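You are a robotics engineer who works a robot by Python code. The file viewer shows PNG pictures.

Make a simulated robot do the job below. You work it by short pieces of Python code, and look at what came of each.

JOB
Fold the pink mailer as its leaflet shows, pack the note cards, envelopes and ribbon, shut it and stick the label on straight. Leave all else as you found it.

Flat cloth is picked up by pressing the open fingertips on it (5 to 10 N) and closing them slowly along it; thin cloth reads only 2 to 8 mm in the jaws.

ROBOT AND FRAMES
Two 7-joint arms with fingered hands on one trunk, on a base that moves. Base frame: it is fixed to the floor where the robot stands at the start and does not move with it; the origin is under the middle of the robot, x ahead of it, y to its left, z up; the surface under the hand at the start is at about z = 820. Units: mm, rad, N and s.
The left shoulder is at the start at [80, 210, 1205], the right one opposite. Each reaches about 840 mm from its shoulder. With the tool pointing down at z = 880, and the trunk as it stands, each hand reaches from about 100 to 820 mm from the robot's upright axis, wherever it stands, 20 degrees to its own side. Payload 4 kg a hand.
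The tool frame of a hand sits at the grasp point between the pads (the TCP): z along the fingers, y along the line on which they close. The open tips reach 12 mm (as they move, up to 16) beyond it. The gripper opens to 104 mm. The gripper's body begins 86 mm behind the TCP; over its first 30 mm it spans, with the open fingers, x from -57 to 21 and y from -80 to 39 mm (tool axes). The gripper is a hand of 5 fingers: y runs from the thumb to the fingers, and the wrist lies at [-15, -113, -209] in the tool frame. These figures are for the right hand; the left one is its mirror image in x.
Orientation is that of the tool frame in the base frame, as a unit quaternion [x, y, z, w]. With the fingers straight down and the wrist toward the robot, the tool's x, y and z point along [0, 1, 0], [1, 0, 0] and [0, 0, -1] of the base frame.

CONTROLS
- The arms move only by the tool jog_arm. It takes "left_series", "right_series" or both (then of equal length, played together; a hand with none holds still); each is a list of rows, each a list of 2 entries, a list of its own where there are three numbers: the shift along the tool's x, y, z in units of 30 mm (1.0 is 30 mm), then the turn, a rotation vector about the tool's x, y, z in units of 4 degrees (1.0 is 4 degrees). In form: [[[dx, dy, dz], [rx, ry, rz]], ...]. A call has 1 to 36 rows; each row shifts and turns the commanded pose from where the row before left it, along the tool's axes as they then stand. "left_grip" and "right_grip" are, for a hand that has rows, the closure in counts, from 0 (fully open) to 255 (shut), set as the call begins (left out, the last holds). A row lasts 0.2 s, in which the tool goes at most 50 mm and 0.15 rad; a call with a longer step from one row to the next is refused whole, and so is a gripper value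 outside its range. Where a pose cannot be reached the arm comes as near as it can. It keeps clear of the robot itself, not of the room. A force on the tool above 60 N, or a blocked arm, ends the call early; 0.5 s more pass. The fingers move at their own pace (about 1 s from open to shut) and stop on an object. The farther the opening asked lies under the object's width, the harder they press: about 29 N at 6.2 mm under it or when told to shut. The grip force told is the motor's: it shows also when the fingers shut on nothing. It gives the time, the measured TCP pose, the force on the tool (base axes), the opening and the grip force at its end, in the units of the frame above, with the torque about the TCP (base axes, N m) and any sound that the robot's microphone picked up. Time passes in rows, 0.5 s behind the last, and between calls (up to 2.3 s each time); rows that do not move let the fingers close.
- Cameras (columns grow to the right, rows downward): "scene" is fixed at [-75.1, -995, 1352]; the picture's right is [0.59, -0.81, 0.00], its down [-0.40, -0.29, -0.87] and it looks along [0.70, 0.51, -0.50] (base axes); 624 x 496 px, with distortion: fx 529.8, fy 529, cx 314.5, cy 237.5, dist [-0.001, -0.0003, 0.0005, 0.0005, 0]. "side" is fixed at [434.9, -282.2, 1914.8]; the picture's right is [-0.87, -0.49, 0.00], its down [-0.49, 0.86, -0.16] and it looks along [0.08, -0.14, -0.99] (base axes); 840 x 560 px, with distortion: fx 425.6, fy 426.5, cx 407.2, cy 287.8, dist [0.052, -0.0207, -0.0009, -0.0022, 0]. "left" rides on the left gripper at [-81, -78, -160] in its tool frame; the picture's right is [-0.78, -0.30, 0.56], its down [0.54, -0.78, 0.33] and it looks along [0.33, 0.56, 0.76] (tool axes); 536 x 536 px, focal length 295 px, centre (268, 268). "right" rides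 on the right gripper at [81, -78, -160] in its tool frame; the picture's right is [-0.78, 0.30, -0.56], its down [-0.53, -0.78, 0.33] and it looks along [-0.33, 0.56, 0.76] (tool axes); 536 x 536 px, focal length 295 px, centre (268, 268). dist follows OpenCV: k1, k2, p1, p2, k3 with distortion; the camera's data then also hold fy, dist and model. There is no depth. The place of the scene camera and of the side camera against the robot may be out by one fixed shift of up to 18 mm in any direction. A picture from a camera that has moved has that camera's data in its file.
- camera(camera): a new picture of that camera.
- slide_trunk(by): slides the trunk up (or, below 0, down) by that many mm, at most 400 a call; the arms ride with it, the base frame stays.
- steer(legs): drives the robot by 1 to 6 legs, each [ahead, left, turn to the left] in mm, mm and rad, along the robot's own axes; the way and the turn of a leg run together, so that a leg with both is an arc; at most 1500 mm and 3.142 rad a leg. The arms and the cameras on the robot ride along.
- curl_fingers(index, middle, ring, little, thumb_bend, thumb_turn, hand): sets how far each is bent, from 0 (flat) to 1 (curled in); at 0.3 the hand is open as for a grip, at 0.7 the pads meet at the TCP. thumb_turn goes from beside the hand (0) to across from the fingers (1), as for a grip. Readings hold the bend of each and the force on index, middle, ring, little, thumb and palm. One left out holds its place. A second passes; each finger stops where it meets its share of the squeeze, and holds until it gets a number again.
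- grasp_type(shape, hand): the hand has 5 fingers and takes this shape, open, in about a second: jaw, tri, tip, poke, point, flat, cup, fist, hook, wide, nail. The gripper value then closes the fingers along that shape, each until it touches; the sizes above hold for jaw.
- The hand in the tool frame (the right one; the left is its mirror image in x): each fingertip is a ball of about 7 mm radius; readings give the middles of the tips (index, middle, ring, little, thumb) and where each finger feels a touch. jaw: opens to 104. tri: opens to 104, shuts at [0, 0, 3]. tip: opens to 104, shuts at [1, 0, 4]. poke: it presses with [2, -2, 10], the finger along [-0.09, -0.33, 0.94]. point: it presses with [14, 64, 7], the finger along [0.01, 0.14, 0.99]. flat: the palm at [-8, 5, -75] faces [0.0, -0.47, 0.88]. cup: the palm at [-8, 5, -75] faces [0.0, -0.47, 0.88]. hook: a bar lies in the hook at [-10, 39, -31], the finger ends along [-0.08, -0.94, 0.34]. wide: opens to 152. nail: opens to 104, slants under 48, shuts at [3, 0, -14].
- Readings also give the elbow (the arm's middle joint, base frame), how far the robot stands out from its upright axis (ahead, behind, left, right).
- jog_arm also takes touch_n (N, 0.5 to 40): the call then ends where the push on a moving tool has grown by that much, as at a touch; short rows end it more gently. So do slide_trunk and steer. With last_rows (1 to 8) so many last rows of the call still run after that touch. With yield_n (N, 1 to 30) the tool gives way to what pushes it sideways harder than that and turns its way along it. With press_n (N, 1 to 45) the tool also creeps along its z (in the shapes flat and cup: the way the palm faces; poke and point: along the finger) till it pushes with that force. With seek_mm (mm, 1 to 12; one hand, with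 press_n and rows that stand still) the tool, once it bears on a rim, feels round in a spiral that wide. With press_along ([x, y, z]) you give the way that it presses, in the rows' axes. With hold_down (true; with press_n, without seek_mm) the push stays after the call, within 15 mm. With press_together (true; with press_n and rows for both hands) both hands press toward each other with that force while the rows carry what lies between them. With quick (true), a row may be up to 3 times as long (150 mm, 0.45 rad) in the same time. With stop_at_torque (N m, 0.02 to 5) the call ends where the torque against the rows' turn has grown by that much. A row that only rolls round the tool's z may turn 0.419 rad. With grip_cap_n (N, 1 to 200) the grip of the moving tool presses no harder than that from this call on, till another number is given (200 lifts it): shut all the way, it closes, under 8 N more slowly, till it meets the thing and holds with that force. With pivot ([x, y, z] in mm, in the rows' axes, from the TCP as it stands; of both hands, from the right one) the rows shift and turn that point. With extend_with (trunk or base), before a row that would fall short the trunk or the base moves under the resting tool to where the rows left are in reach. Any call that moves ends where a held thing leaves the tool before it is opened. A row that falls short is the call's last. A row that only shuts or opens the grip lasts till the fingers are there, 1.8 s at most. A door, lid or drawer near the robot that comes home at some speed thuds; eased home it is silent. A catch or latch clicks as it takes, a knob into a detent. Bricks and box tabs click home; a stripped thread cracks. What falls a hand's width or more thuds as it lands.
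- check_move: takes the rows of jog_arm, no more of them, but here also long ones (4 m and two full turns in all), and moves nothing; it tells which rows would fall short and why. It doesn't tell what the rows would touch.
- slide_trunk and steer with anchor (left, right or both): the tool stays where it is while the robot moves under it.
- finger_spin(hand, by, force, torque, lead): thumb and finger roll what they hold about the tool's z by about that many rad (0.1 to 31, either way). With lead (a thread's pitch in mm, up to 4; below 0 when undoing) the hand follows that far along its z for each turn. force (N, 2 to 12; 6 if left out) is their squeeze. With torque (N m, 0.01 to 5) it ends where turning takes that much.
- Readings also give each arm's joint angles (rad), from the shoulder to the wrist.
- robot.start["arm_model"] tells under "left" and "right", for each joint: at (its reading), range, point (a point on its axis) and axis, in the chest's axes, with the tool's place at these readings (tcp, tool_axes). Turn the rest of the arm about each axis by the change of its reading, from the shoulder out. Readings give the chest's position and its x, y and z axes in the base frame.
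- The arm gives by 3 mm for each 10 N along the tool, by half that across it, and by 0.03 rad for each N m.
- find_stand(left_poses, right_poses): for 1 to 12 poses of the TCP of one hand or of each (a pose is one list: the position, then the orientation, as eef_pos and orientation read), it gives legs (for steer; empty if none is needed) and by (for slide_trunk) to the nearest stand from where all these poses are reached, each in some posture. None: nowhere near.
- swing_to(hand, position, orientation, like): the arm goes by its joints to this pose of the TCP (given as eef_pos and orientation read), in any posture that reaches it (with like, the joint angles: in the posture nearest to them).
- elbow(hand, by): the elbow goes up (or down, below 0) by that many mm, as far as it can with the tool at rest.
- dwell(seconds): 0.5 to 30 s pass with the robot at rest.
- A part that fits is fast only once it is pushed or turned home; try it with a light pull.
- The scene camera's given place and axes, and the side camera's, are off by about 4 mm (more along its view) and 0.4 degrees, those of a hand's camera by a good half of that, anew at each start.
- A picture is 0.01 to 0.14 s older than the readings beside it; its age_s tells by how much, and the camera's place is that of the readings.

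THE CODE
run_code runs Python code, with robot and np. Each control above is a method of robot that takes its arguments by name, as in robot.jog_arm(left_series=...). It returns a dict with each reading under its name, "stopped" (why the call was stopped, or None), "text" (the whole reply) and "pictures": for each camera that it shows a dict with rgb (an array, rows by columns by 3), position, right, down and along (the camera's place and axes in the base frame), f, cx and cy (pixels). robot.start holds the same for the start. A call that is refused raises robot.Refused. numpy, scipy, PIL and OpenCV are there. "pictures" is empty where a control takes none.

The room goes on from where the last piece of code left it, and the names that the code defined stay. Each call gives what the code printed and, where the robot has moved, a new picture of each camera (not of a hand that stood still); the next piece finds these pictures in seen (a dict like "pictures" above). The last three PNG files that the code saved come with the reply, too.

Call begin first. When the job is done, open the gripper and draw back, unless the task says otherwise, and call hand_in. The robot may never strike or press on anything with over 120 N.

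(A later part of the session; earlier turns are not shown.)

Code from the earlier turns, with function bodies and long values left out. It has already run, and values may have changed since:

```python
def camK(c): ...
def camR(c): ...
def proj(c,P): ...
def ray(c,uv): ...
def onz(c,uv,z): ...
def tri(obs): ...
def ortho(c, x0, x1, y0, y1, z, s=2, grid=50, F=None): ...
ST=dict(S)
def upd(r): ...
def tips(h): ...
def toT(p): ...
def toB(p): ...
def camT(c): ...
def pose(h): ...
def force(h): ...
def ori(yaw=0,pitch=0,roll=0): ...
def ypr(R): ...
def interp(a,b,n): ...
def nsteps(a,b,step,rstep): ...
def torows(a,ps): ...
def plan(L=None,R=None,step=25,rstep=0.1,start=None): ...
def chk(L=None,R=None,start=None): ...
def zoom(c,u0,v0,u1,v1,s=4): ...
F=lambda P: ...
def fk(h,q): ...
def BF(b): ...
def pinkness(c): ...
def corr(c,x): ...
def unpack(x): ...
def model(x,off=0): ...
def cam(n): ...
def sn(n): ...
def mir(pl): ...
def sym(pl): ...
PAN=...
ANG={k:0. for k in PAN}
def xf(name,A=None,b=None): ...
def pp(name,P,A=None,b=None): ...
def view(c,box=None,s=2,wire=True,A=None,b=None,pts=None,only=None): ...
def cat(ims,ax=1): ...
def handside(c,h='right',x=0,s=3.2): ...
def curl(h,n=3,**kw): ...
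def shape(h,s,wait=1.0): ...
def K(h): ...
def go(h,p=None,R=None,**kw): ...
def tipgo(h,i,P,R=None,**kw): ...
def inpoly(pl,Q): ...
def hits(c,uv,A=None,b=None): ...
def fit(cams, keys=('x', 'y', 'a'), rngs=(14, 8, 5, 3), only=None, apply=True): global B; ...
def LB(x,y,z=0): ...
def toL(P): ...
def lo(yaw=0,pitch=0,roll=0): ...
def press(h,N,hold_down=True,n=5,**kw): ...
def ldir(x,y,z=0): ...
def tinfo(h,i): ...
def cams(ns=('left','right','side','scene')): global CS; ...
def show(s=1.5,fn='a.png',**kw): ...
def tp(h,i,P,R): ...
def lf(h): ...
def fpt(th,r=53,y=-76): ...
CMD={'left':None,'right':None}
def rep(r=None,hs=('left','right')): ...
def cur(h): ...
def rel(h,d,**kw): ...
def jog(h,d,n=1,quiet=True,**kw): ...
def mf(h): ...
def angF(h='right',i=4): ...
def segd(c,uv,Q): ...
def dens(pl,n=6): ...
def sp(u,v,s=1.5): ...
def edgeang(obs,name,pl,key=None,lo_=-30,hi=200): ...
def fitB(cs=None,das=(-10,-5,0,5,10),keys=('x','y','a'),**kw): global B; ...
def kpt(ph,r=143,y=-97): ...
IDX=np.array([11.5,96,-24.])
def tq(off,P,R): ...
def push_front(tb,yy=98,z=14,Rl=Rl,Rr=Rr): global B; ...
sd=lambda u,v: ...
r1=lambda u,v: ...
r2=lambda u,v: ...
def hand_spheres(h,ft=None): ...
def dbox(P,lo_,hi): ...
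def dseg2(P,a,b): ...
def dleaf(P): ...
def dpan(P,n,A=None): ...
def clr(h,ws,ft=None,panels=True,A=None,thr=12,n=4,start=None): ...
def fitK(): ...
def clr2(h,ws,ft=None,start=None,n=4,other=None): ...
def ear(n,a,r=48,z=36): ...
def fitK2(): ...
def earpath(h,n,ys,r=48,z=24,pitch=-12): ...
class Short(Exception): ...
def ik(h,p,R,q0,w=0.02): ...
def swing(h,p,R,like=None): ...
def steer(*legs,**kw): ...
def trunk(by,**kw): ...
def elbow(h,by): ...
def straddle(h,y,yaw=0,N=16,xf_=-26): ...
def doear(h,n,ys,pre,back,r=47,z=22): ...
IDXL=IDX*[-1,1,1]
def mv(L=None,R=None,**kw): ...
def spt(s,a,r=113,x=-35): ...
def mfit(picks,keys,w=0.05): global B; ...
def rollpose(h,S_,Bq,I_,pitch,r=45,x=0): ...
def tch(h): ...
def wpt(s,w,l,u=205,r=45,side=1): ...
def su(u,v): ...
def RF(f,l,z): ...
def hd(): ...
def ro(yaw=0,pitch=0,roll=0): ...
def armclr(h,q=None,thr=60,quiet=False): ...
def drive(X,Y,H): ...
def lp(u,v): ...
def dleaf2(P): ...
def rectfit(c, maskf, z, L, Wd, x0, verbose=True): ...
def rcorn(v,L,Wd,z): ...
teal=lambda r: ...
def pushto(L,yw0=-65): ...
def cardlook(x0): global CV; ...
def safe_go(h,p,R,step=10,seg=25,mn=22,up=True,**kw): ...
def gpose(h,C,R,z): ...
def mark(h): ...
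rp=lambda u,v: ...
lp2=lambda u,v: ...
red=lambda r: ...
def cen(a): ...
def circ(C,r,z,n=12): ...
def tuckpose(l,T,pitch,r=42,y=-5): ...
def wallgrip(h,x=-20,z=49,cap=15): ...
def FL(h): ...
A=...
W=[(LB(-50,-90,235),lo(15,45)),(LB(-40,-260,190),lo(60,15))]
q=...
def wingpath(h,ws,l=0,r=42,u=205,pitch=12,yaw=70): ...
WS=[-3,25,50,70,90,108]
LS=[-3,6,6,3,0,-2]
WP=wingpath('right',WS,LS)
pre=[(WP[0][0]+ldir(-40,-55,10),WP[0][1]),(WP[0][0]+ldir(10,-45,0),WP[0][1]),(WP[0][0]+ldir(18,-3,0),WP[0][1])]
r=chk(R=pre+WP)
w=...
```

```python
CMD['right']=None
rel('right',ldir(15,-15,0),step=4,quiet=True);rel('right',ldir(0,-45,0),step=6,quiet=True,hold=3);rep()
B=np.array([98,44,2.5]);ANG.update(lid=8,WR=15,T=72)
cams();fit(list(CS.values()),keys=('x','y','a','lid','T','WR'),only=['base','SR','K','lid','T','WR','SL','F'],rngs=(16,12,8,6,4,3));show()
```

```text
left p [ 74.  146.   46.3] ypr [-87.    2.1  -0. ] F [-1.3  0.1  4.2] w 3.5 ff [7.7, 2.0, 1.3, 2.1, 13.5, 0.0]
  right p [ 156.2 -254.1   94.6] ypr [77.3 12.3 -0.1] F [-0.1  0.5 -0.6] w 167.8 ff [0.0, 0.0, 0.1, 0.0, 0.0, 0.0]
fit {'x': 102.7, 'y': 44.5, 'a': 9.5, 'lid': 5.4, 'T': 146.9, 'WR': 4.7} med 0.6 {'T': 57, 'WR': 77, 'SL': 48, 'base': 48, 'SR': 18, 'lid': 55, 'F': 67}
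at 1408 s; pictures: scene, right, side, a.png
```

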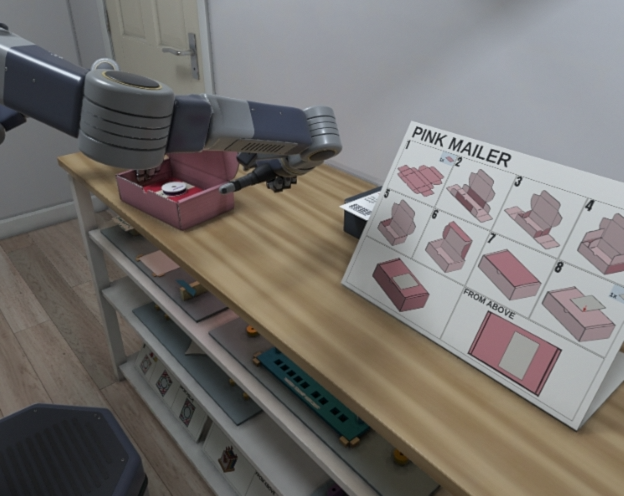

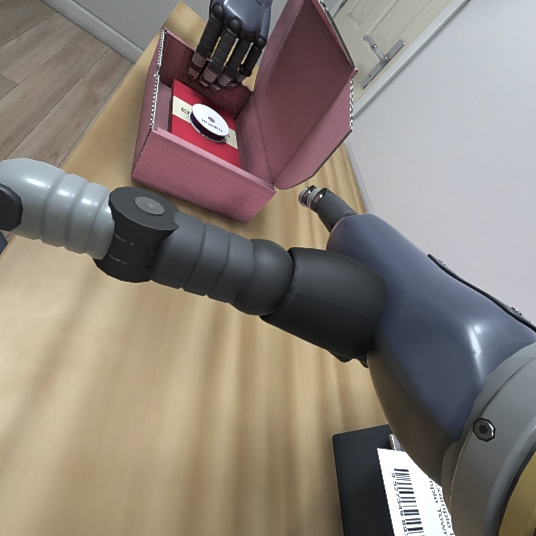

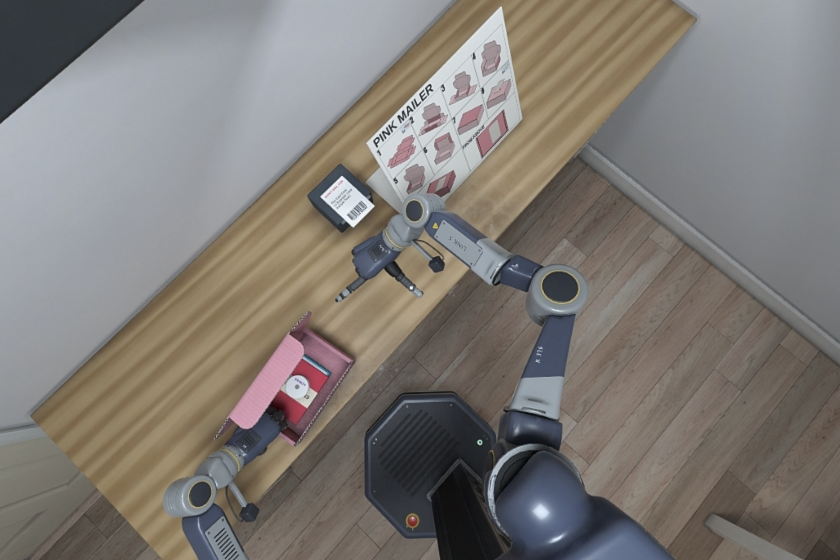

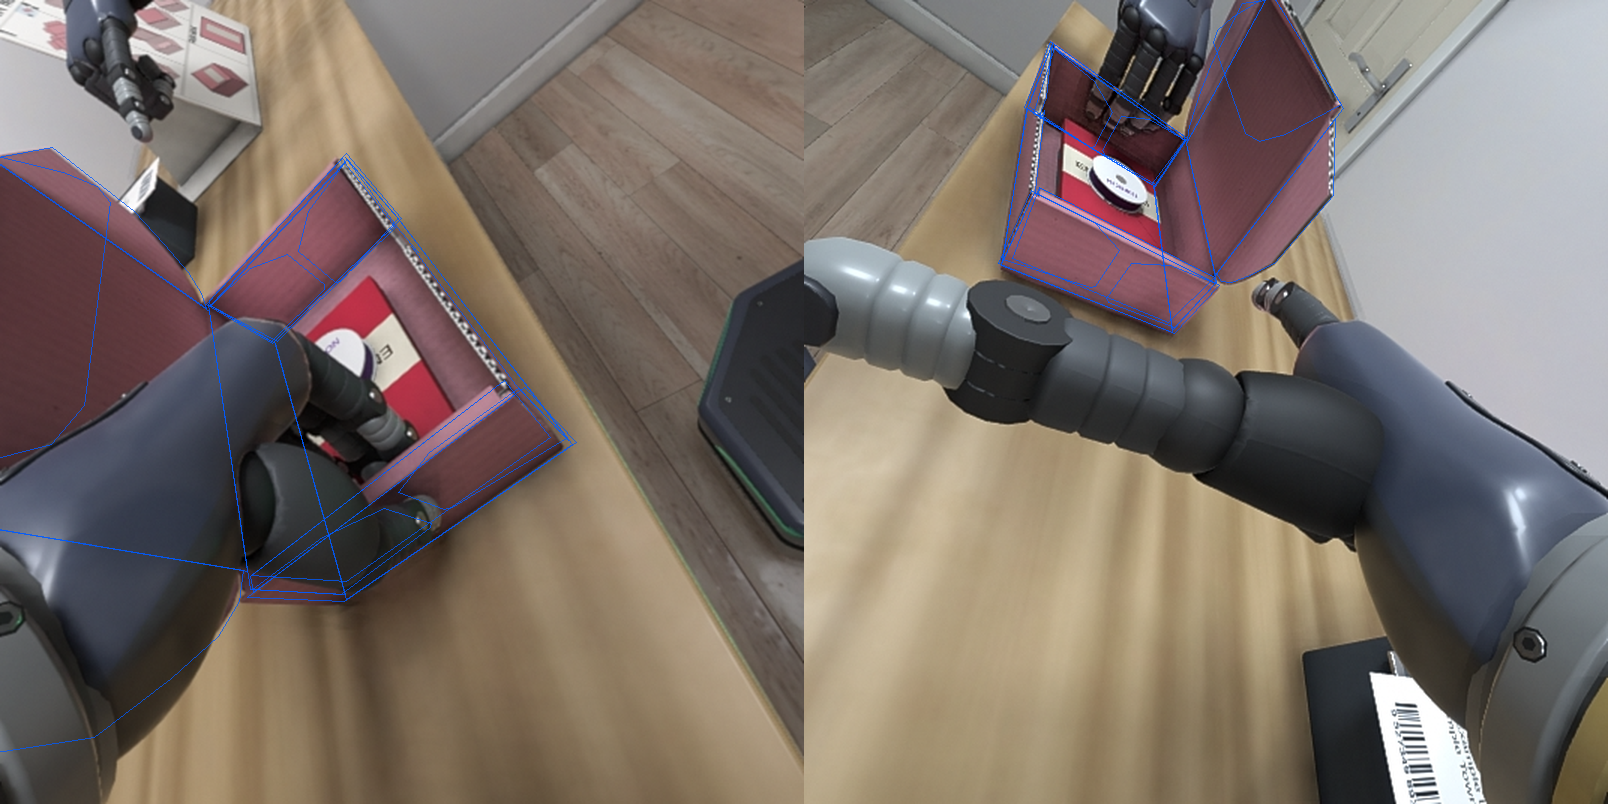

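```python
import inspect
ANG['T']=72
print(B, ANG)
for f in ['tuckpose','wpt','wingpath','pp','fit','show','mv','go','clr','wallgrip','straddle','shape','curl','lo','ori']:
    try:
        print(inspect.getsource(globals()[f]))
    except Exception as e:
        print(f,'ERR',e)
print(PAN)
```

```text
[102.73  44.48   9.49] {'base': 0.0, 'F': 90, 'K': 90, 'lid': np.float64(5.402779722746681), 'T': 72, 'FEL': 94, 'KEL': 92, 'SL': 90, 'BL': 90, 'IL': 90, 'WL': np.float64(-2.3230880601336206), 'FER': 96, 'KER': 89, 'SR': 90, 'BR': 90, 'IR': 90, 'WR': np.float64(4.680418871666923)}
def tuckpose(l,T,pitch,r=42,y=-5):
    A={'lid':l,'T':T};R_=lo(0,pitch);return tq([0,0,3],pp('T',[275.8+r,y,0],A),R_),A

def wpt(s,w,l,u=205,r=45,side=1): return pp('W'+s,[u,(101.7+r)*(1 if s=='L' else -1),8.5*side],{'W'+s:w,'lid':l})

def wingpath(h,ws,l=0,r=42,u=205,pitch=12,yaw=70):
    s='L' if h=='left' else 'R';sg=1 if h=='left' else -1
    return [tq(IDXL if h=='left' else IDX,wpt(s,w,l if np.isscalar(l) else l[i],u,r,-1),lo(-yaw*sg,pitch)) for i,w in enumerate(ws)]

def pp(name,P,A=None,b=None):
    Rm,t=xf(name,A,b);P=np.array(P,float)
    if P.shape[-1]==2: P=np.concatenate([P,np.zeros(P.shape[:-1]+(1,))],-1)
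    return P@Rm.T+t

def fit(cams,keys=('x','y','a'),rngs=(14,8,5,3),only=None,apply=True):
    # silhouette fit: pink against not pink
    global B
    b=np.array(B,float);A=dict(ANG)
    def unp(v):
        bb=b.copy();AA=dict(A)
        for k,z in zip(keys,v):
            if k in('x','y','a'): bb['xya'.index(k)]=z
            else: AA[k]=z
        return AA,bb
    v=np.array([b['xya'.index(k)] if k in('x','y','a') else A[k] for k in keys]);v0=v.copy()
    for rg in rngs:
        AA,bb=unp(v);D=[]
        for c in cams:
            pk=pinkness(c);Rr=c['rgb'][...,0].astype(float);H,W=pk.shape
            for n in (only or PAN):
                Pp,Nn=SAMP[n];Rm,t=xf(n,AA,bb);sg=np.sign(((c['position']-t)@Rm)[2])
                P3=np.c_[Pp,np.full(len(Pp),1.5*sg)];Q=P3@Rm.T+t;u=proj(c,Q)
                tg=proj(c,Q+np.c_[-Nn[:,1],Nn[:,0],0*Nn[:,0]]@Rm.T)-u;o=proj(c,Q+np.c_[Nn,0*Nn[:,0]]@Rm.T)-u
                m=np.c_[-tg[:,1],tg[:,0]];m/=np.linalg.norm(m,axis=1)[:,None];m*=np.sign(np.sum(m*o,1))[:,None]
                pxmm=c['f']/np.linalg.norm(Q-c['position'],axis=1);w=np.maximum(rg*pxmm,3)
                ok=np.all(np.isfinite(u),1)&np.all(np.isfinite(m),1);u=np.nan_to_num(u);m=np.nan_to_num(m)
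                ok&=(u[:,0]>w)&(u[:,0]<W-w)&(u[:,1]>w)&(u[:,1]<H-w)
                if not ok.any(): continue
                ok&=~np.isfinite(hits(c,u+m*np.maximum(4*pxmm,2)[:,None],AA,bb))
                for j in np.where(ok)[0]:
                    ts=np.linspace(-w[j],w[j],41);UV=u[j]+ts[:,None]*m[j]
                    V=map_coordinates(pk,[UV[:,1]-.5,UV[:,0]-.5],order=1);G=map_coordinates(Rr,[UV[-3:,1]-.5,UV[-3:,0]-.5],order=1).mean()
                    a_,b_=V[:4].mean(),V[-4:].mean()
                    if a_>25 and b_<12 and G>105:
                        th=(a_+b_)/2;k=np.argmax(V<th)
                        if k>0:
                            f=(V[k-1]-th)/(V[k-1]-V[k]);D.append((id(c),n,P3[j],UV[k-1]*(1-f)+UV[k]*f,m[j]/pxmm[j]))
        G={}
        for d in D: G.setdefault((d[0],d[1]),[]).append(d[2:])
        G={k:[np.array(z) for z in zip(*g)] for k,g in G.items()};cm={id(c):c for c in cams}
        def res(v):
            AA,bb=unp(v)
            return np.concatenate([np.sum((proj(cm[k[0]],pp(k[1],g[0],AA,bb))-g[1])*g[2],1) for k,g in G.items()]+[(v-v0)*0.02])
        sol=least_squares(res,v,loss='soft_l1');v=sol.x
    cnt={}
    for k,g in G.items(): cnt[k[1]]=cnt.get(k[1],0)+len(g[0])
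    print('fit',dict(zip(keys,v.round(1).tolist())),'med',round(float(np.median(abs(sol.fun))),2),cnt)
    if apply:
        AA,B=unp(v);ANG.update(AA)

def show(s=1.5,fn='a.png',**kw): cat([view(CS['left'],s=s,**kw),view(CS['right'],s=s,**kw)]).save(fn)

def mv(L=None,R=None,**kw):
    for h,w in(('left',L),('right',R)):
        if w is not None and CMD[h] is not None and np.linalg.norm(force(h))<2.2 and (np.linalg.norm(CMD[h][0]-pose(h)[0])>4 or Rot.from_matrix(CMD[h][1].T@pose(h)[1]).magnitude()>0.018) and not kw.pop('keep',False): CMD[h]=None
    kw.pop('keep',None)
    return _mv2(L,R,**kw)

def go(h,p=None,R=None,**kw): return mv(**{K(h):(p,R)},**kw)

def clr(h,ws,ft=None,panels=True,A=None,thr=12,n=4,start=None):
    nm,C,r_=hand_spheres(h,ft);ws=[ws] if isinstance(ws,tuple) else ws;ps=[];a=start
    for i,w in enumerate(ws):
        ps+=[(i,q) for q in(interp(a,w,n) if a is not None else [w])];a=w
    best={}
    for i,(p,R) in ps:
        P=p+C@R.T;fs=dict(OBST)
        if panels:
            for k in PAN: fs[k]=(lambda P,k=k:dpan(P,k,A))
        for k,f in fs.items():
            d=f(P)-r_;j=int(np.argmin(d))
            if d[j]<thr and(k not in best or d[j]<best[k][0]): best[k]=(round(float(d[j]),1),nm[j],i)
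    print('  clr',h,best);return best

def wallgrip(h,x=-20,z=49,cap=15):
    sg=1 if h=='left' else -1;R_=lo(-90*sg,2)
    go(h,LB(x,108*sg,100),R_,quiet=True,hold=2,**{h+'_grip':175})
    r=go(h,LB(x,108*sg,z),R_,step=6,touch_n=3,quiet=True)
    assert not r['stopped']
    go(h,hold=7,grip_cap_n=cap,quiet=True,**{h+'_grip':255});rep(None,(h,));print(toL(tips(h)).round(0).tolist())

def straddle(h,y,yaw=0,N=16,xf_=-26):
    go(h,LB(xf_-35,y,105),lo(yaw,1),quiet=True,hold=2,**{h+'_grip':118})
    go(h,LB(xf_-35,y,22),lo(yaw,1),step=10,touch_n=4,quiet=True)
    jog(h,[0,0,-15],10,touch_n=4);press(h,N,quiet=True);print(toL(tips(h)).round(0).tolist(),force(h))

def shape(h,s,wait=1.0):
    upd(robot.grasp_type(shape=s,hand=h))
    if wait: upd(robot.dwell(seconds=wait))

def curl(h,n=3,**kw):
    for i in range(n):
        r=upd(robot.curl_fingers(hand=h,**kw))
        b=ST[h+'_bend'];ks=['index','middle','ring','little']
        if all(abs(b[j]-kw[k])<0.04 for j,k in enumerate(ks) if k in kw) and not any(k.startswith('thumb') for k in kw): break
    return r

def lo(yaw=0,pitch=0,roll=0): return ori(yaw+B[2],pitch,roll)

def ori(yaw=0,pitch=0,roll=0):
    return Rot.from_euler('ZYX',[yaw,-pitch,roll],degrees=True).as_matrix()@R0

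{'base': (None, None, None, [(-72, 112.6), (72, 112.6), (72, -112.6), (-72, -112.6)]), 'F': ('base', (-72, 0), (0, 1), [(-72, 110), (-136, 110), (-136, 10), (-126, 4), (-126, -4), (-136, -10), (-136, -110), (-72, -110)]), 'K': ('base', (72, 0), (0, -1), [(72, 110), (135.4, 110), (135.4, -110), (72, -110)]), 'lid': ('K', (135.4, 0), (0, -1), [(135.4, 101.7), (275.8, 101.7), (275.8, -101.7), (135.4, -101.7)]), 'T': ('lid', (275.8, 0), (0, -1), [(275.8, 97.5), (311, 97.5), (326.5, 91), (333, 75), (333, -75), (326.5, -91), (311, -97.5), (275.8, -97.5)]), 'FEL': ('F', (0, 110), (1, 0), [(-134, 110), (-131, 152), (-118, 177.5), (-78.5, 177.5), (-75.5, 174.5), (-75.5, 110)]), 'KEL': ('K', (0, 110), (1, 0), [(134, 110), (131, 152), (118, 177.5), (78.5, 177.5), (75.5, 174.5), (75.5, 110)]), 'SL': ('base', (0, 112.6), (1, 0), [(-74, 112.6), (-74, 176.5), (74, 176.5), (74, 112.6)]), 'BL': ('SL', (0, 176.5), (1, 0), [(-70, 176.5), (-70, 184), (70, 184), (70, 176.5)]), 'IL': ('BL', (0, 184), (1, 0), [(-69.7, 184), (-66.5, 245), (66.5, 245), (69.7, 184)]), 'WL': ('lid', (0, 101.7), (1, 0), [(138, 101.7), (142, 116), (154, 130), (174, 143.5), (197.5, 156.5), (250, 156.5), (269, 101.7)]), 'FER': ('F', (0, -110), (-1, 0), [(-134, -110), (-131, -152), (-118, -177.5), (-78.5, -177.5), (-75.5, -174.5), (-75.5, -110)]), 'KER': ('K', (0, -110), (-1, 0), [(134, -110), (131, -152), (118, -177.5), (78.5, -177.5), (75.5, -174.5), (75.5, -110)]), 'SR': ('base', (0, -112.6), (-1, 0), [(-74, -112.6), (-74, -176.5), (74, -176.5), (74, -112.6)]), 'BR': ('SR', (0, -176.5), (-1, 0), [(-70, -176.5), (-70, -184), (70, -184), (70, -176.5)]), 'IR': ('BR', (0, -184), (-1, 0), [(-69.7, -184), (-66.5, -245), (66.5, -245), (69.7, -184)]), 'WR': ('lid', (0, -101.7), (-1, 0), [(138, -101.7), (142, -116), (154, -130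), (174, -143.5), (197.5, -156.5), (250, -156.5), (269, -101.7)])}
at 1408 s; pictures: none, as the robot has not moved
```

```python
cams()
show(1.5,'a.png')
cat([view(CS['scene'],s=1.2),view(CS['side'],s=1.0)]).save('b.png')
```

```text
at 1408 s; pictures: a.png, b.png
```

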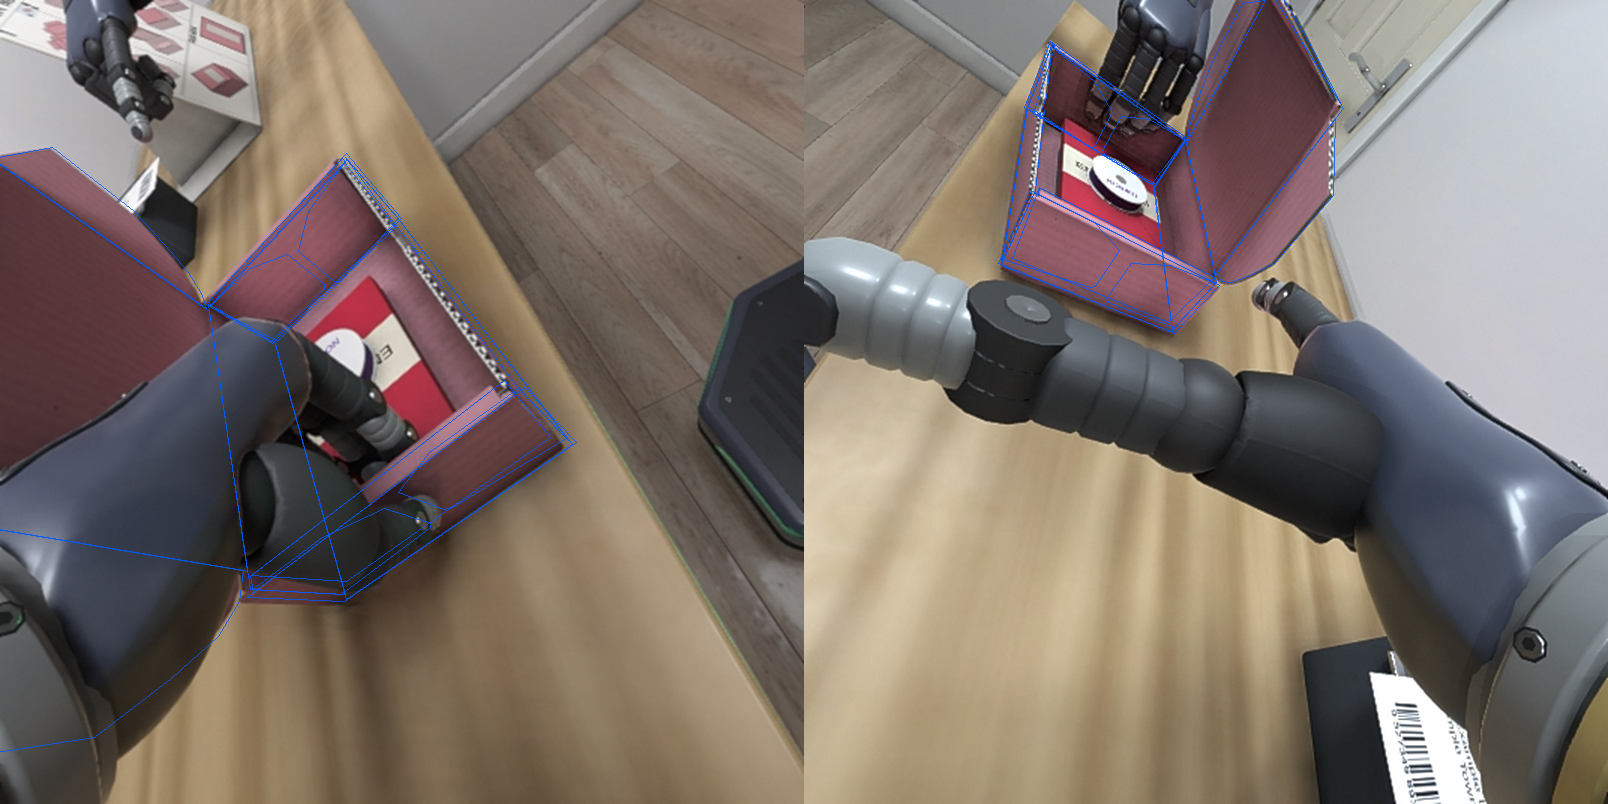

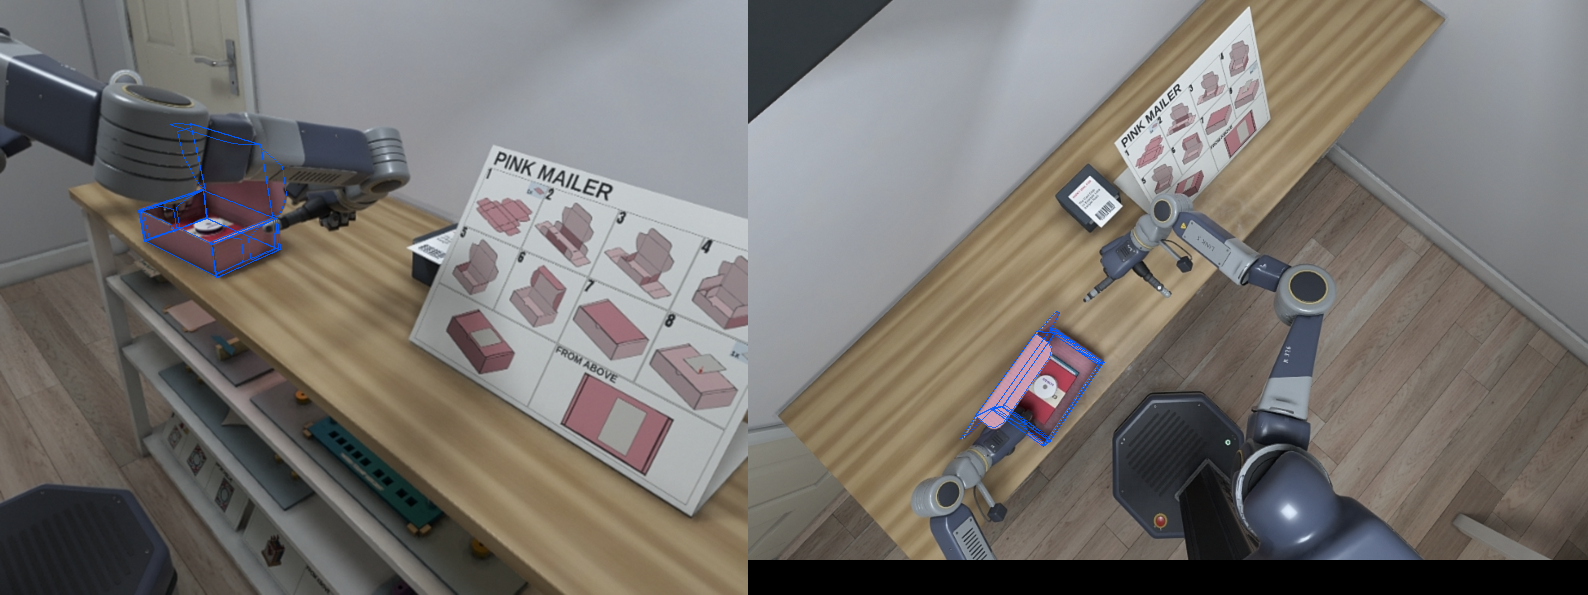

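```python
CMD['left']=None
go('left',hold=5,grip_cap_n=24,left_grip=255,quiet=True);rep(None,('left',))
press('left',12,n=10,quiet=True);rep(None,('left',));print(FL('left'),toL(tips('left')).round(0).tolist())
CMD['left']=None
cams()
fit([CS['right'],CS['side'],CS['scene']],keys=('x','y','a','lid','WR'),only=['SR','F','lid','WR','K','SL'])
print(IDX, toL(tips('right')).round(0).tolist(), ST['right_bend'])
ws=[0,15,30,45,60,75,90,100];ls=[5,14,18,16,13,10,8,8]
P=wingpath('right',ws,ls,r=38,u=192)
for w,l,p in zip(ws,ls,P):
    print(w,toL(p[0]+p[1]@IDX).round(0),end=' ');clr('right',p,A={'WR':w,'lid':l},thr=14)
cat([view(CS['right'],(150,0,400,250),s=3),view(CS['side'],(150,260,420,500),s=3)]).save('a.png')
```

```text
left p [ 73.7 145.9  46.1] ypr [-87.1   2.1  -0. ] F [-1.5 -0.1  4.3] w 1.2 ff [13.6, 7.5, 1.3, 2.2, 23.0, 0.1]
  left p [ 73.7 146.5  45.1] ypr [-87.    2.2   0.2] F [-1.3 -1.   9.9] w 1.0 ff [15.4, 6.6, 2.2, 2.1, 26.3, 0.0]
[-0.41  0.58 11.  ] [[-17.0, 99.0, 41.0], [-1.0, 97.0, 42.0], [16.0, 97.0, 45.0], [31.0, 97.0, 57.0], [-11.0, 116.0, 43.0]]
fit {'x': 108.1, 'y': 45.9, 'a': 10.8, 'lid': 6.1, 'WR': 3.5} med 0.38 {'SR': 18, 'F': 82, 'lid': 46, 'WR': 64, 'SL': 46, 'K': 3}
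[ 11.5  96.  -24. ] [[14.0, -220.0, 138.0], [-9.0, -327.0, 147.0], [3.0, -336.0, 152.0], [15.0, -343.0, 157.0], [-135.0, -320.0, 170.0]] [0.0, 1.0, 1.0, 1.0, 0.02, 0.0]
0 [  76. -140.  122.]   clr right {'WR': (-4.9, 'f0', 0)}
15 [  57. -141.  119.]   clr right {'WR': (0.3, 'f0', 0)}
30 [  43. -139.  115.]   clr right {'WR': (0.4, 'f0', 0)}
45 [  36. -135.  114.]   clr right {'WR': (0.4, 'f0', 0)}
60 [  31. -128.  114.]   clr right {'WR': (0.3, 'f0', 0)}
75 [  28. -120.  115.]   clr right {'WR': (0.3, 'f0', 0)}
90 [  26. -110.  116.]   clr right {'WR': (0.2, 'f0', 0)}
100 [  26. -103.  116.]   clr right {'WR': (0.2, 'f0', 0)}
at 1411 s; pictures: scene, side, a.png
```

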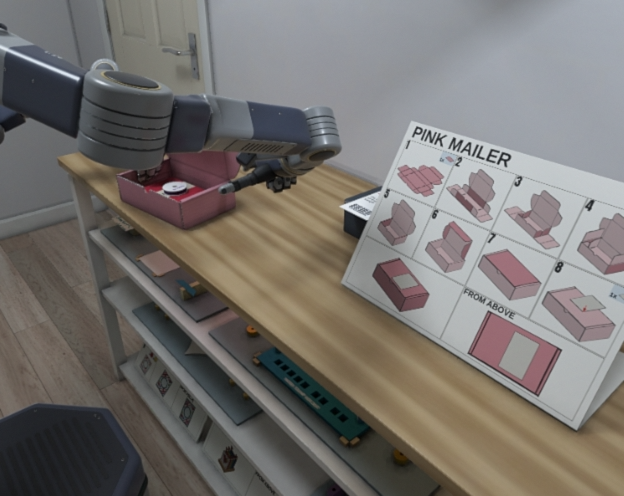

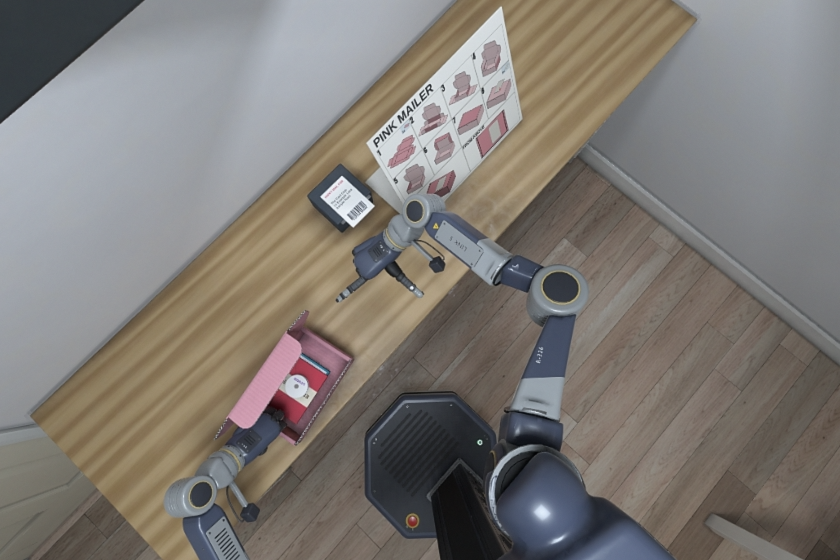

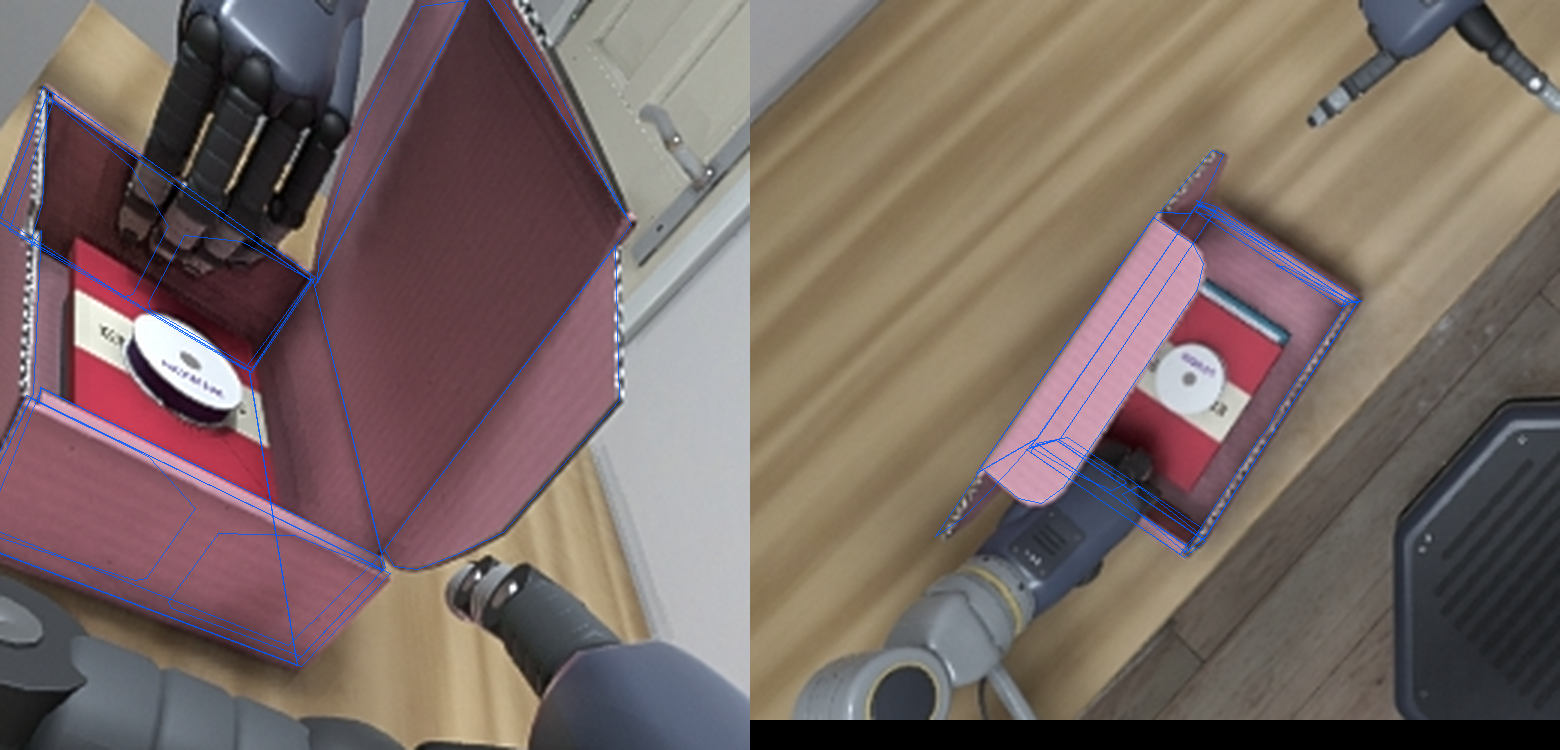

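```python
R_=lo(70,12)
w1=tq(IDX,LB(98,-195,124),R_);w2=tq(IDX,LB(96,-141,122),R_)
clr('right',[w1,w2],start=cur('right'),thr=25)
for w in (w1,w2):
    q,e=ik('right',*w,ST['right_joint angles']);print(q.round(2),round(e,2),armclr('right',q,quiet=True,thr=80))
```

```text
clr right {'WR': (20.4, 'f0', 1)}
[ 0.6   1.31 -1.68  0.43 -0.71  1.38  1.36] 0.0 {'leaf': (40, 'wrist')}
[ 0.66  1.3  -1.71  0.7  -0.74  1.21  1.49] 0.0 {}
at 1411 s; pictures: none, as the robot has not moved
```

```python
r=mv(R=[w1,w2],step=12,quiet=True,touch_n=3)
print(r['stopped']);go('right',hold=3,quiet=True);F0=FL('right');print(F0)
ws=[0,8,15,22,30,38,45];ls=[5,10,14,16,18,17,16]
P=wingpath('right',ws,ls,r=39,u=192)
for w,p in zip(ws,P):
    r=go('right',*p,step=4,quiet=True,hold=3,keep=True)
    print(w,toL(tips('right')[0]).round(0),FL('right')-F0,FL('left'),r['stopped'])
    if r['stopped'] or np.linalg.norm(FL('right')-F0)>7: break
cams()
fit([CS['right'],CS['side'],CS['scene']],keys=('x','y','a'),only=['SR','F','K','SL'],apply=False)
ANG['WR']=45;ANG['lid']=16
cat([view(CS['right'],(100,0,450,300),s=2.4),view(CS['side'],(150,260,420,500),s=3)]).save('a.png')
```

```text
None
[-0.14 -0.18 -0.1 ]
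0 [  75. -142.  125.] [0.12 0.08 0.3 ] [-0.88 -0.85 12.  ] None
8 [  66. -145.  118.] [0.75 0.17 0.3 ] [-0.92 -0.54 11.4 ] None
15 [  52. -143.  118.] [ 1.16 -0.32  0.5 ] [-1.09 -0.91 11.9 ] None
22 [  53. -139.  125.] [ 1.76 -0.94  0.4 ] [-1.08 -0.3  12.  ] None
30 [  44. -135.  122.] [ 1.25 -0.95 -0.3 ] [-1.71  0.12 12.4 ] None
38 [  34. -141.  110.] [ 1.85 -0.45  1.4 ] [-1.9  -0.86 12.  ] None
45 [  42. -139.  114.] [ 1.99 -0.78  1.2 ] [-1.46 -0.74 11.8 ] None
fit {'x': 105.4, 'y': 52.2, 'a': 8.6} med 1.02 {'F': 37, 'SL': 40, 'K': 11}
at 1431 s; pictures: scene, right, side, a.png
```

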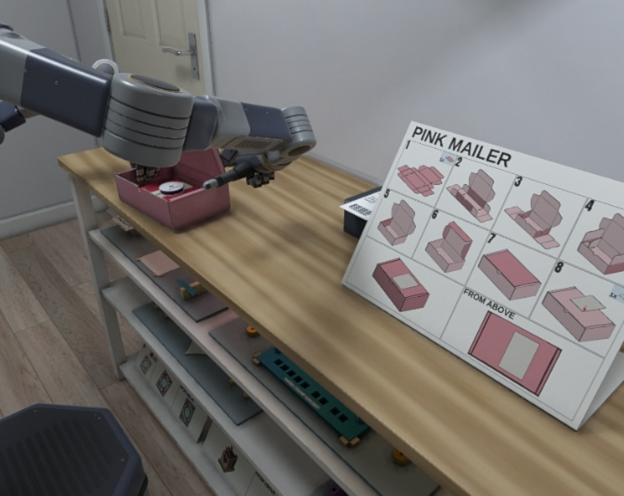

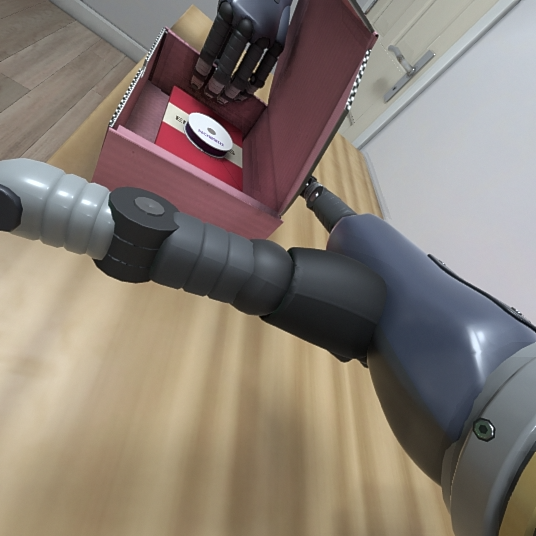

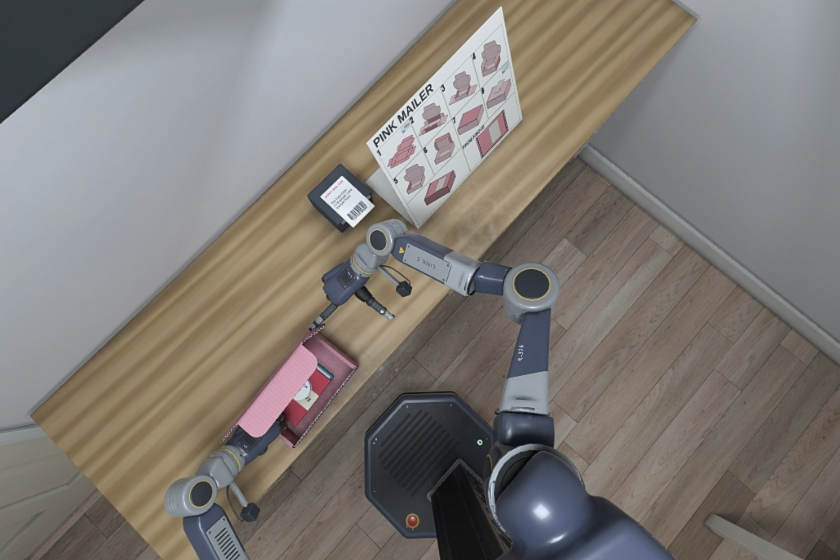

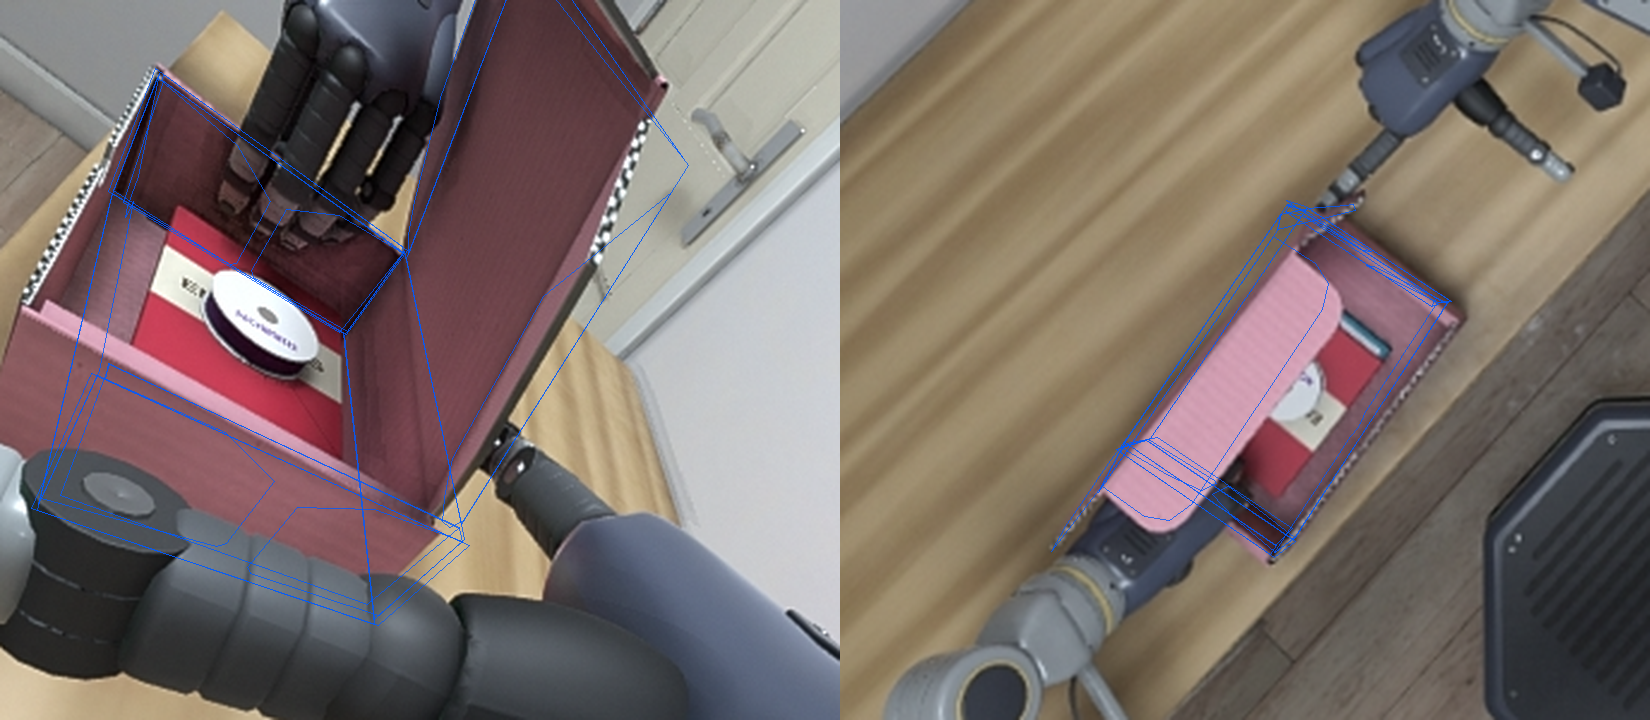

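```python
for i in range(3):
    upd(robot.dwell(seconds=0.7))
    print(toL(tips('right')[0]).round(1),FL('right')-F0,FL('left'),ST['left_finger forces'],ST['right_joint angles'],toT(ST['right_elbow']).round(0))
print(toL(CMD['right'][0]+CMD['right'][1]@IDX).round(1), ST['right_fingertips'][0])
print(robot.start['arm_model']['right'])
print({k:ST[k] for k in ST if 'chest' in k or 'trunk' in k})
cams()
ANG['WR']=22;ANG['lid']=20
B=np.array([99,45,6.5])
fit([CS['right'],CS['side'],CS['left']],keys=('x','y','a','lid','WR'),only=['SR','F','K','SL','lid','WR'])
show(1.5,'a.png')
```

```text
[  44.7 -134.1  122.4] [ 0.92 -1.09  0.2 ] [-2.06 -0.12 11.7 ] [14.7, 6.4, 4.1, 2.9, 26.0, 0.0] [0.901, 1.293, -1.78, 1.065, -0.813, 1.087, 1.566] [-123. -403.  340.]
[  39.2 -139.   111.8] [ 1.91 -0.67  0.1 ] [-1.85 -1.17 11.8 ] [14.2, 6.5, 4.1, 3.2, 26.3, 0.0] [0.901, 1.293, -1.78, 1.065, -0.812, 1.086, 1.567] [-122. -406.  341.]
[  30.9 -129.9  122.2] [ 1.21 -1.14  0.  ] [-1.64  1.03 12.1 ] [13.7, 6.2, 3.6, 2.3, 26.4, 0.1] [0.901, 1.293, -1.778, 1.063, -0.812, 1.084, 1.571] [-120. -406.  342.]
[  35.7 -135.3  113.4] [19.7, 101.8, -32.9]
{'at': [0.37751, 0.69499, 0.23143, 1.88984, 0.22113, -2.01306, -0.44523], 'range': [[-1.8675, 1.8675], [-1.15192, 2.16421], [-2.56563, 2.56563], [0.03491, 2.56563], [-2.86234, 2.86234], [-2.00713, 2.00713], [-3.00197, 3.00197]], 'point': [[76.9, -209.1, 70.4], [77.0, -209.2, 0.4], [130.8, -230.5, -68.5], [244.0, -270.4, -242.0], [266.4, -300.2, -151.3], [346.1, -379.7, 18.9], [388.4, -379.7, -36.9]], 'axis': [[0.0025, -0.0007, -1.0], [-0.3686, -0.9296, -0.0003], [0.5972, -0.2366, -0.7664], [-0.5222, -0.8399, -0.1476], [0.3907, -0.3895, 0.8341], [-0.3433, -0.9024, -0.2606], [0.6047, 0.0, -0.7964]], 'slides': [False, False, False, False, False, False, False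], 'tcp': [460.3, -364.7, -189.9], 'tool_axes': [[0.0003, 1.0, 0.0002], [1.0, -0.0003, 0.0037], [0.0037, 0.0002, -1.0]]}
{'trunk travel left (down, up)': [-617.0, 223.0], 'chest position': [164.8, 6.6, 1240.7], 'chest axes': [[0.9708, -0.2399, -0.0016], [0.2399, 0.9708, 0.0008], [0.0014, -0.0012, 1.0]]}
fit {'x': 95.0, 'y': 50.3, 'a': 5.5, 'lid': 13.0, 'WR': 16.7} med 0.8 {'SR': 12, 'SL': 22, 'lid': 50, 'WR': 16, 'F': 32, 'K': 18}
at 1434 s; pictures: scene, side, a.png
```

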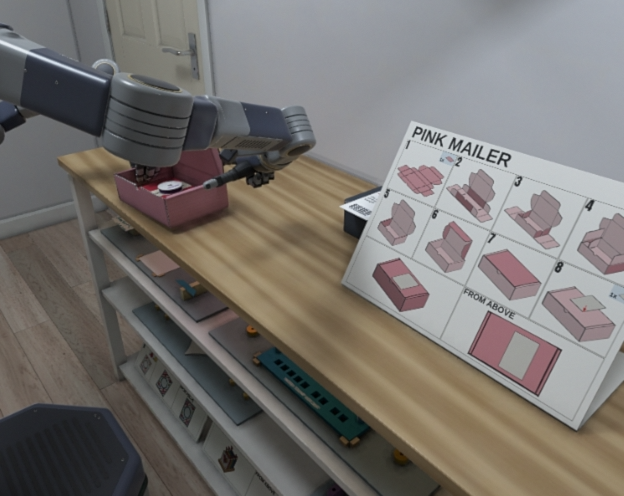

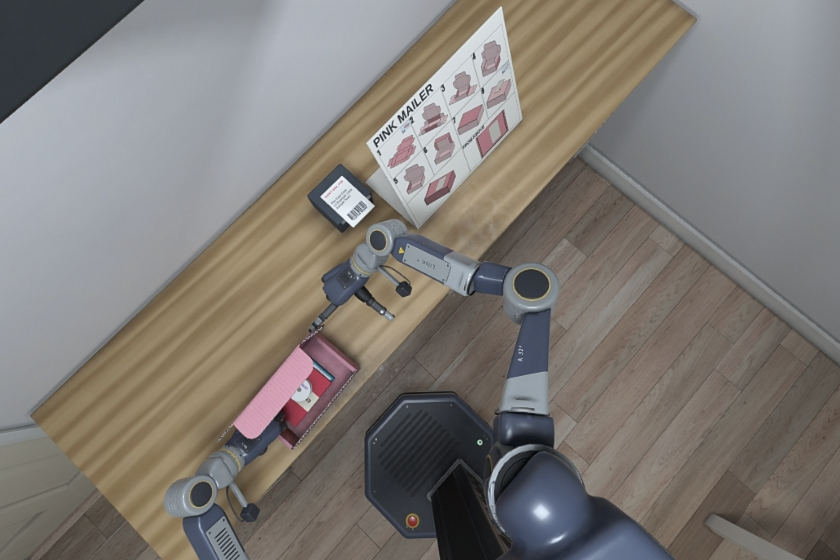

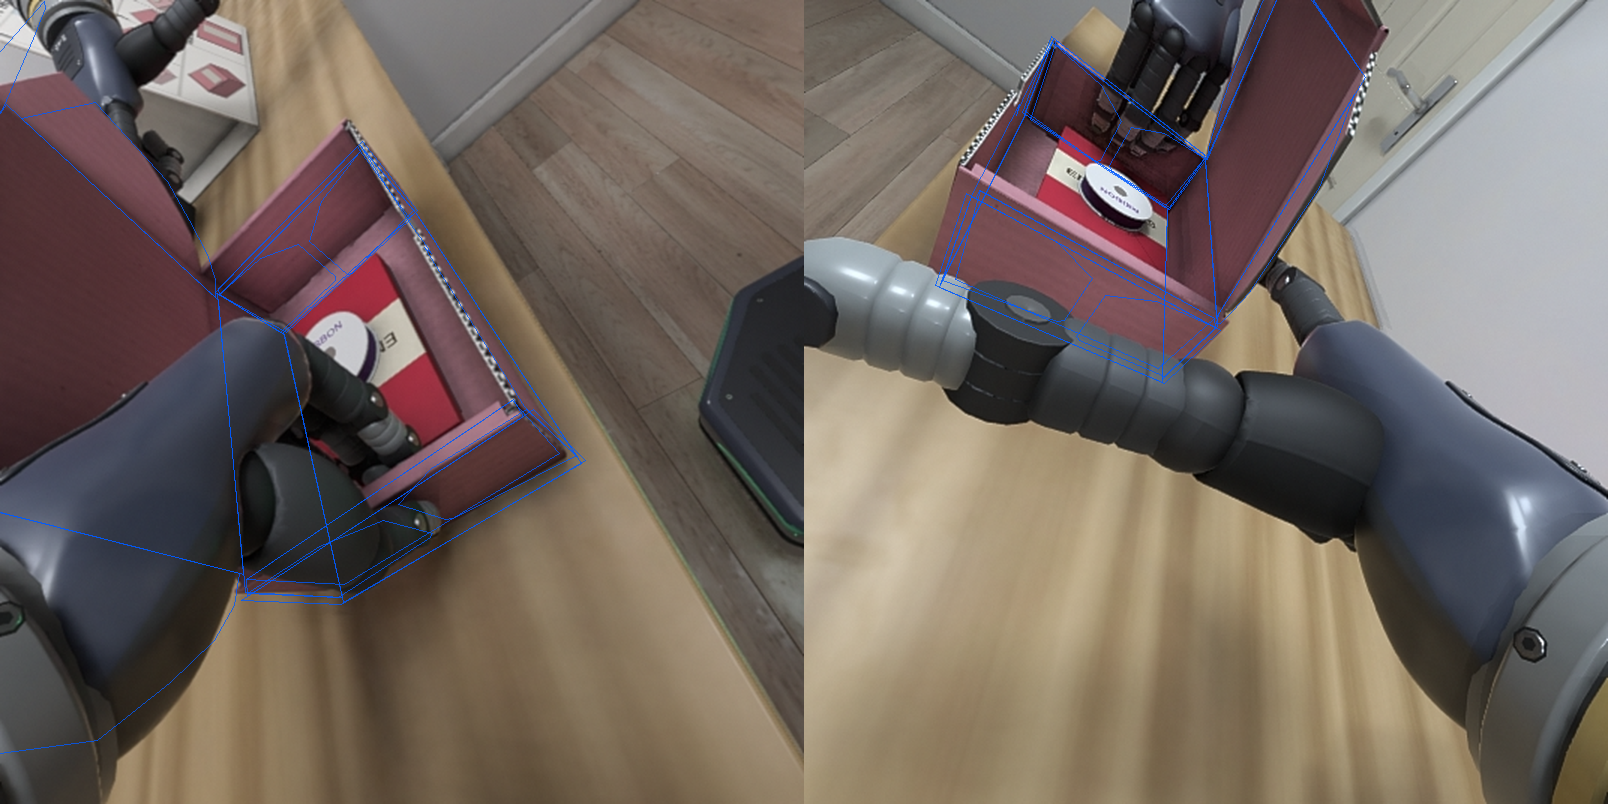

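```python
B=np.array([108.1,45.9,10.8]);R_=lo(70,12)
r=mv(R=[tq(IDX,LB(55,-146,118),R_),tq(IDX,LB(75,-160,122),R_),tq(IDX,LB(75,-200,135),R_)],step=5,quiet=True,hold=3,keep=True)
for i in range(3):
    upd(robot.dwell(seconds=0.6));print(ST['right_fingertips'][0],FL('left'))
CMD['left']=None
press('left',3,hold_down=False,n=8,quiet=True);CMD['left']=None
go('left',hold=6,left_grip=170,quiet=True);rep(None,('left',))
cams();ANG['WR']=5;ANG['lid']=6;B=np.array([103,45,9.])
fit([CS['right'],CS['side'],CS['left']],keys=('x','y','a','lid','WR'),only=['SR','F','K','SL','lid','WR'])
show(1.5,'a.png')
```

```text
[11.9, 95.8, -25.0] [-1.64 -0.6  11.2 ]
[11.9, 95.8, -25.0] [-1.68 -0.29 11.7 ]
[11.9, 95.8, -25.0] [-2.11 -0.41 10.8 ]
  left p [ 73.9 146.6  43.2] ypr [-86.7   2.1  -0. ] F [ 1.1 -0.8  0.9] w 34.8 ff [0.1, 0.0, 0.0, 0.0, 0.0, 0.1]
fit {'x': 107.2, 'y': 49.7, 'a': 7.9, 'lid': 9.4, 'WR': 11.5} med 0.57 {'SL': 32, 'lid': 47, 'WR': 27, 'F': 55, 'SR': 4}
at 1445 s; pictures: scene, right, left, side, a.png
```

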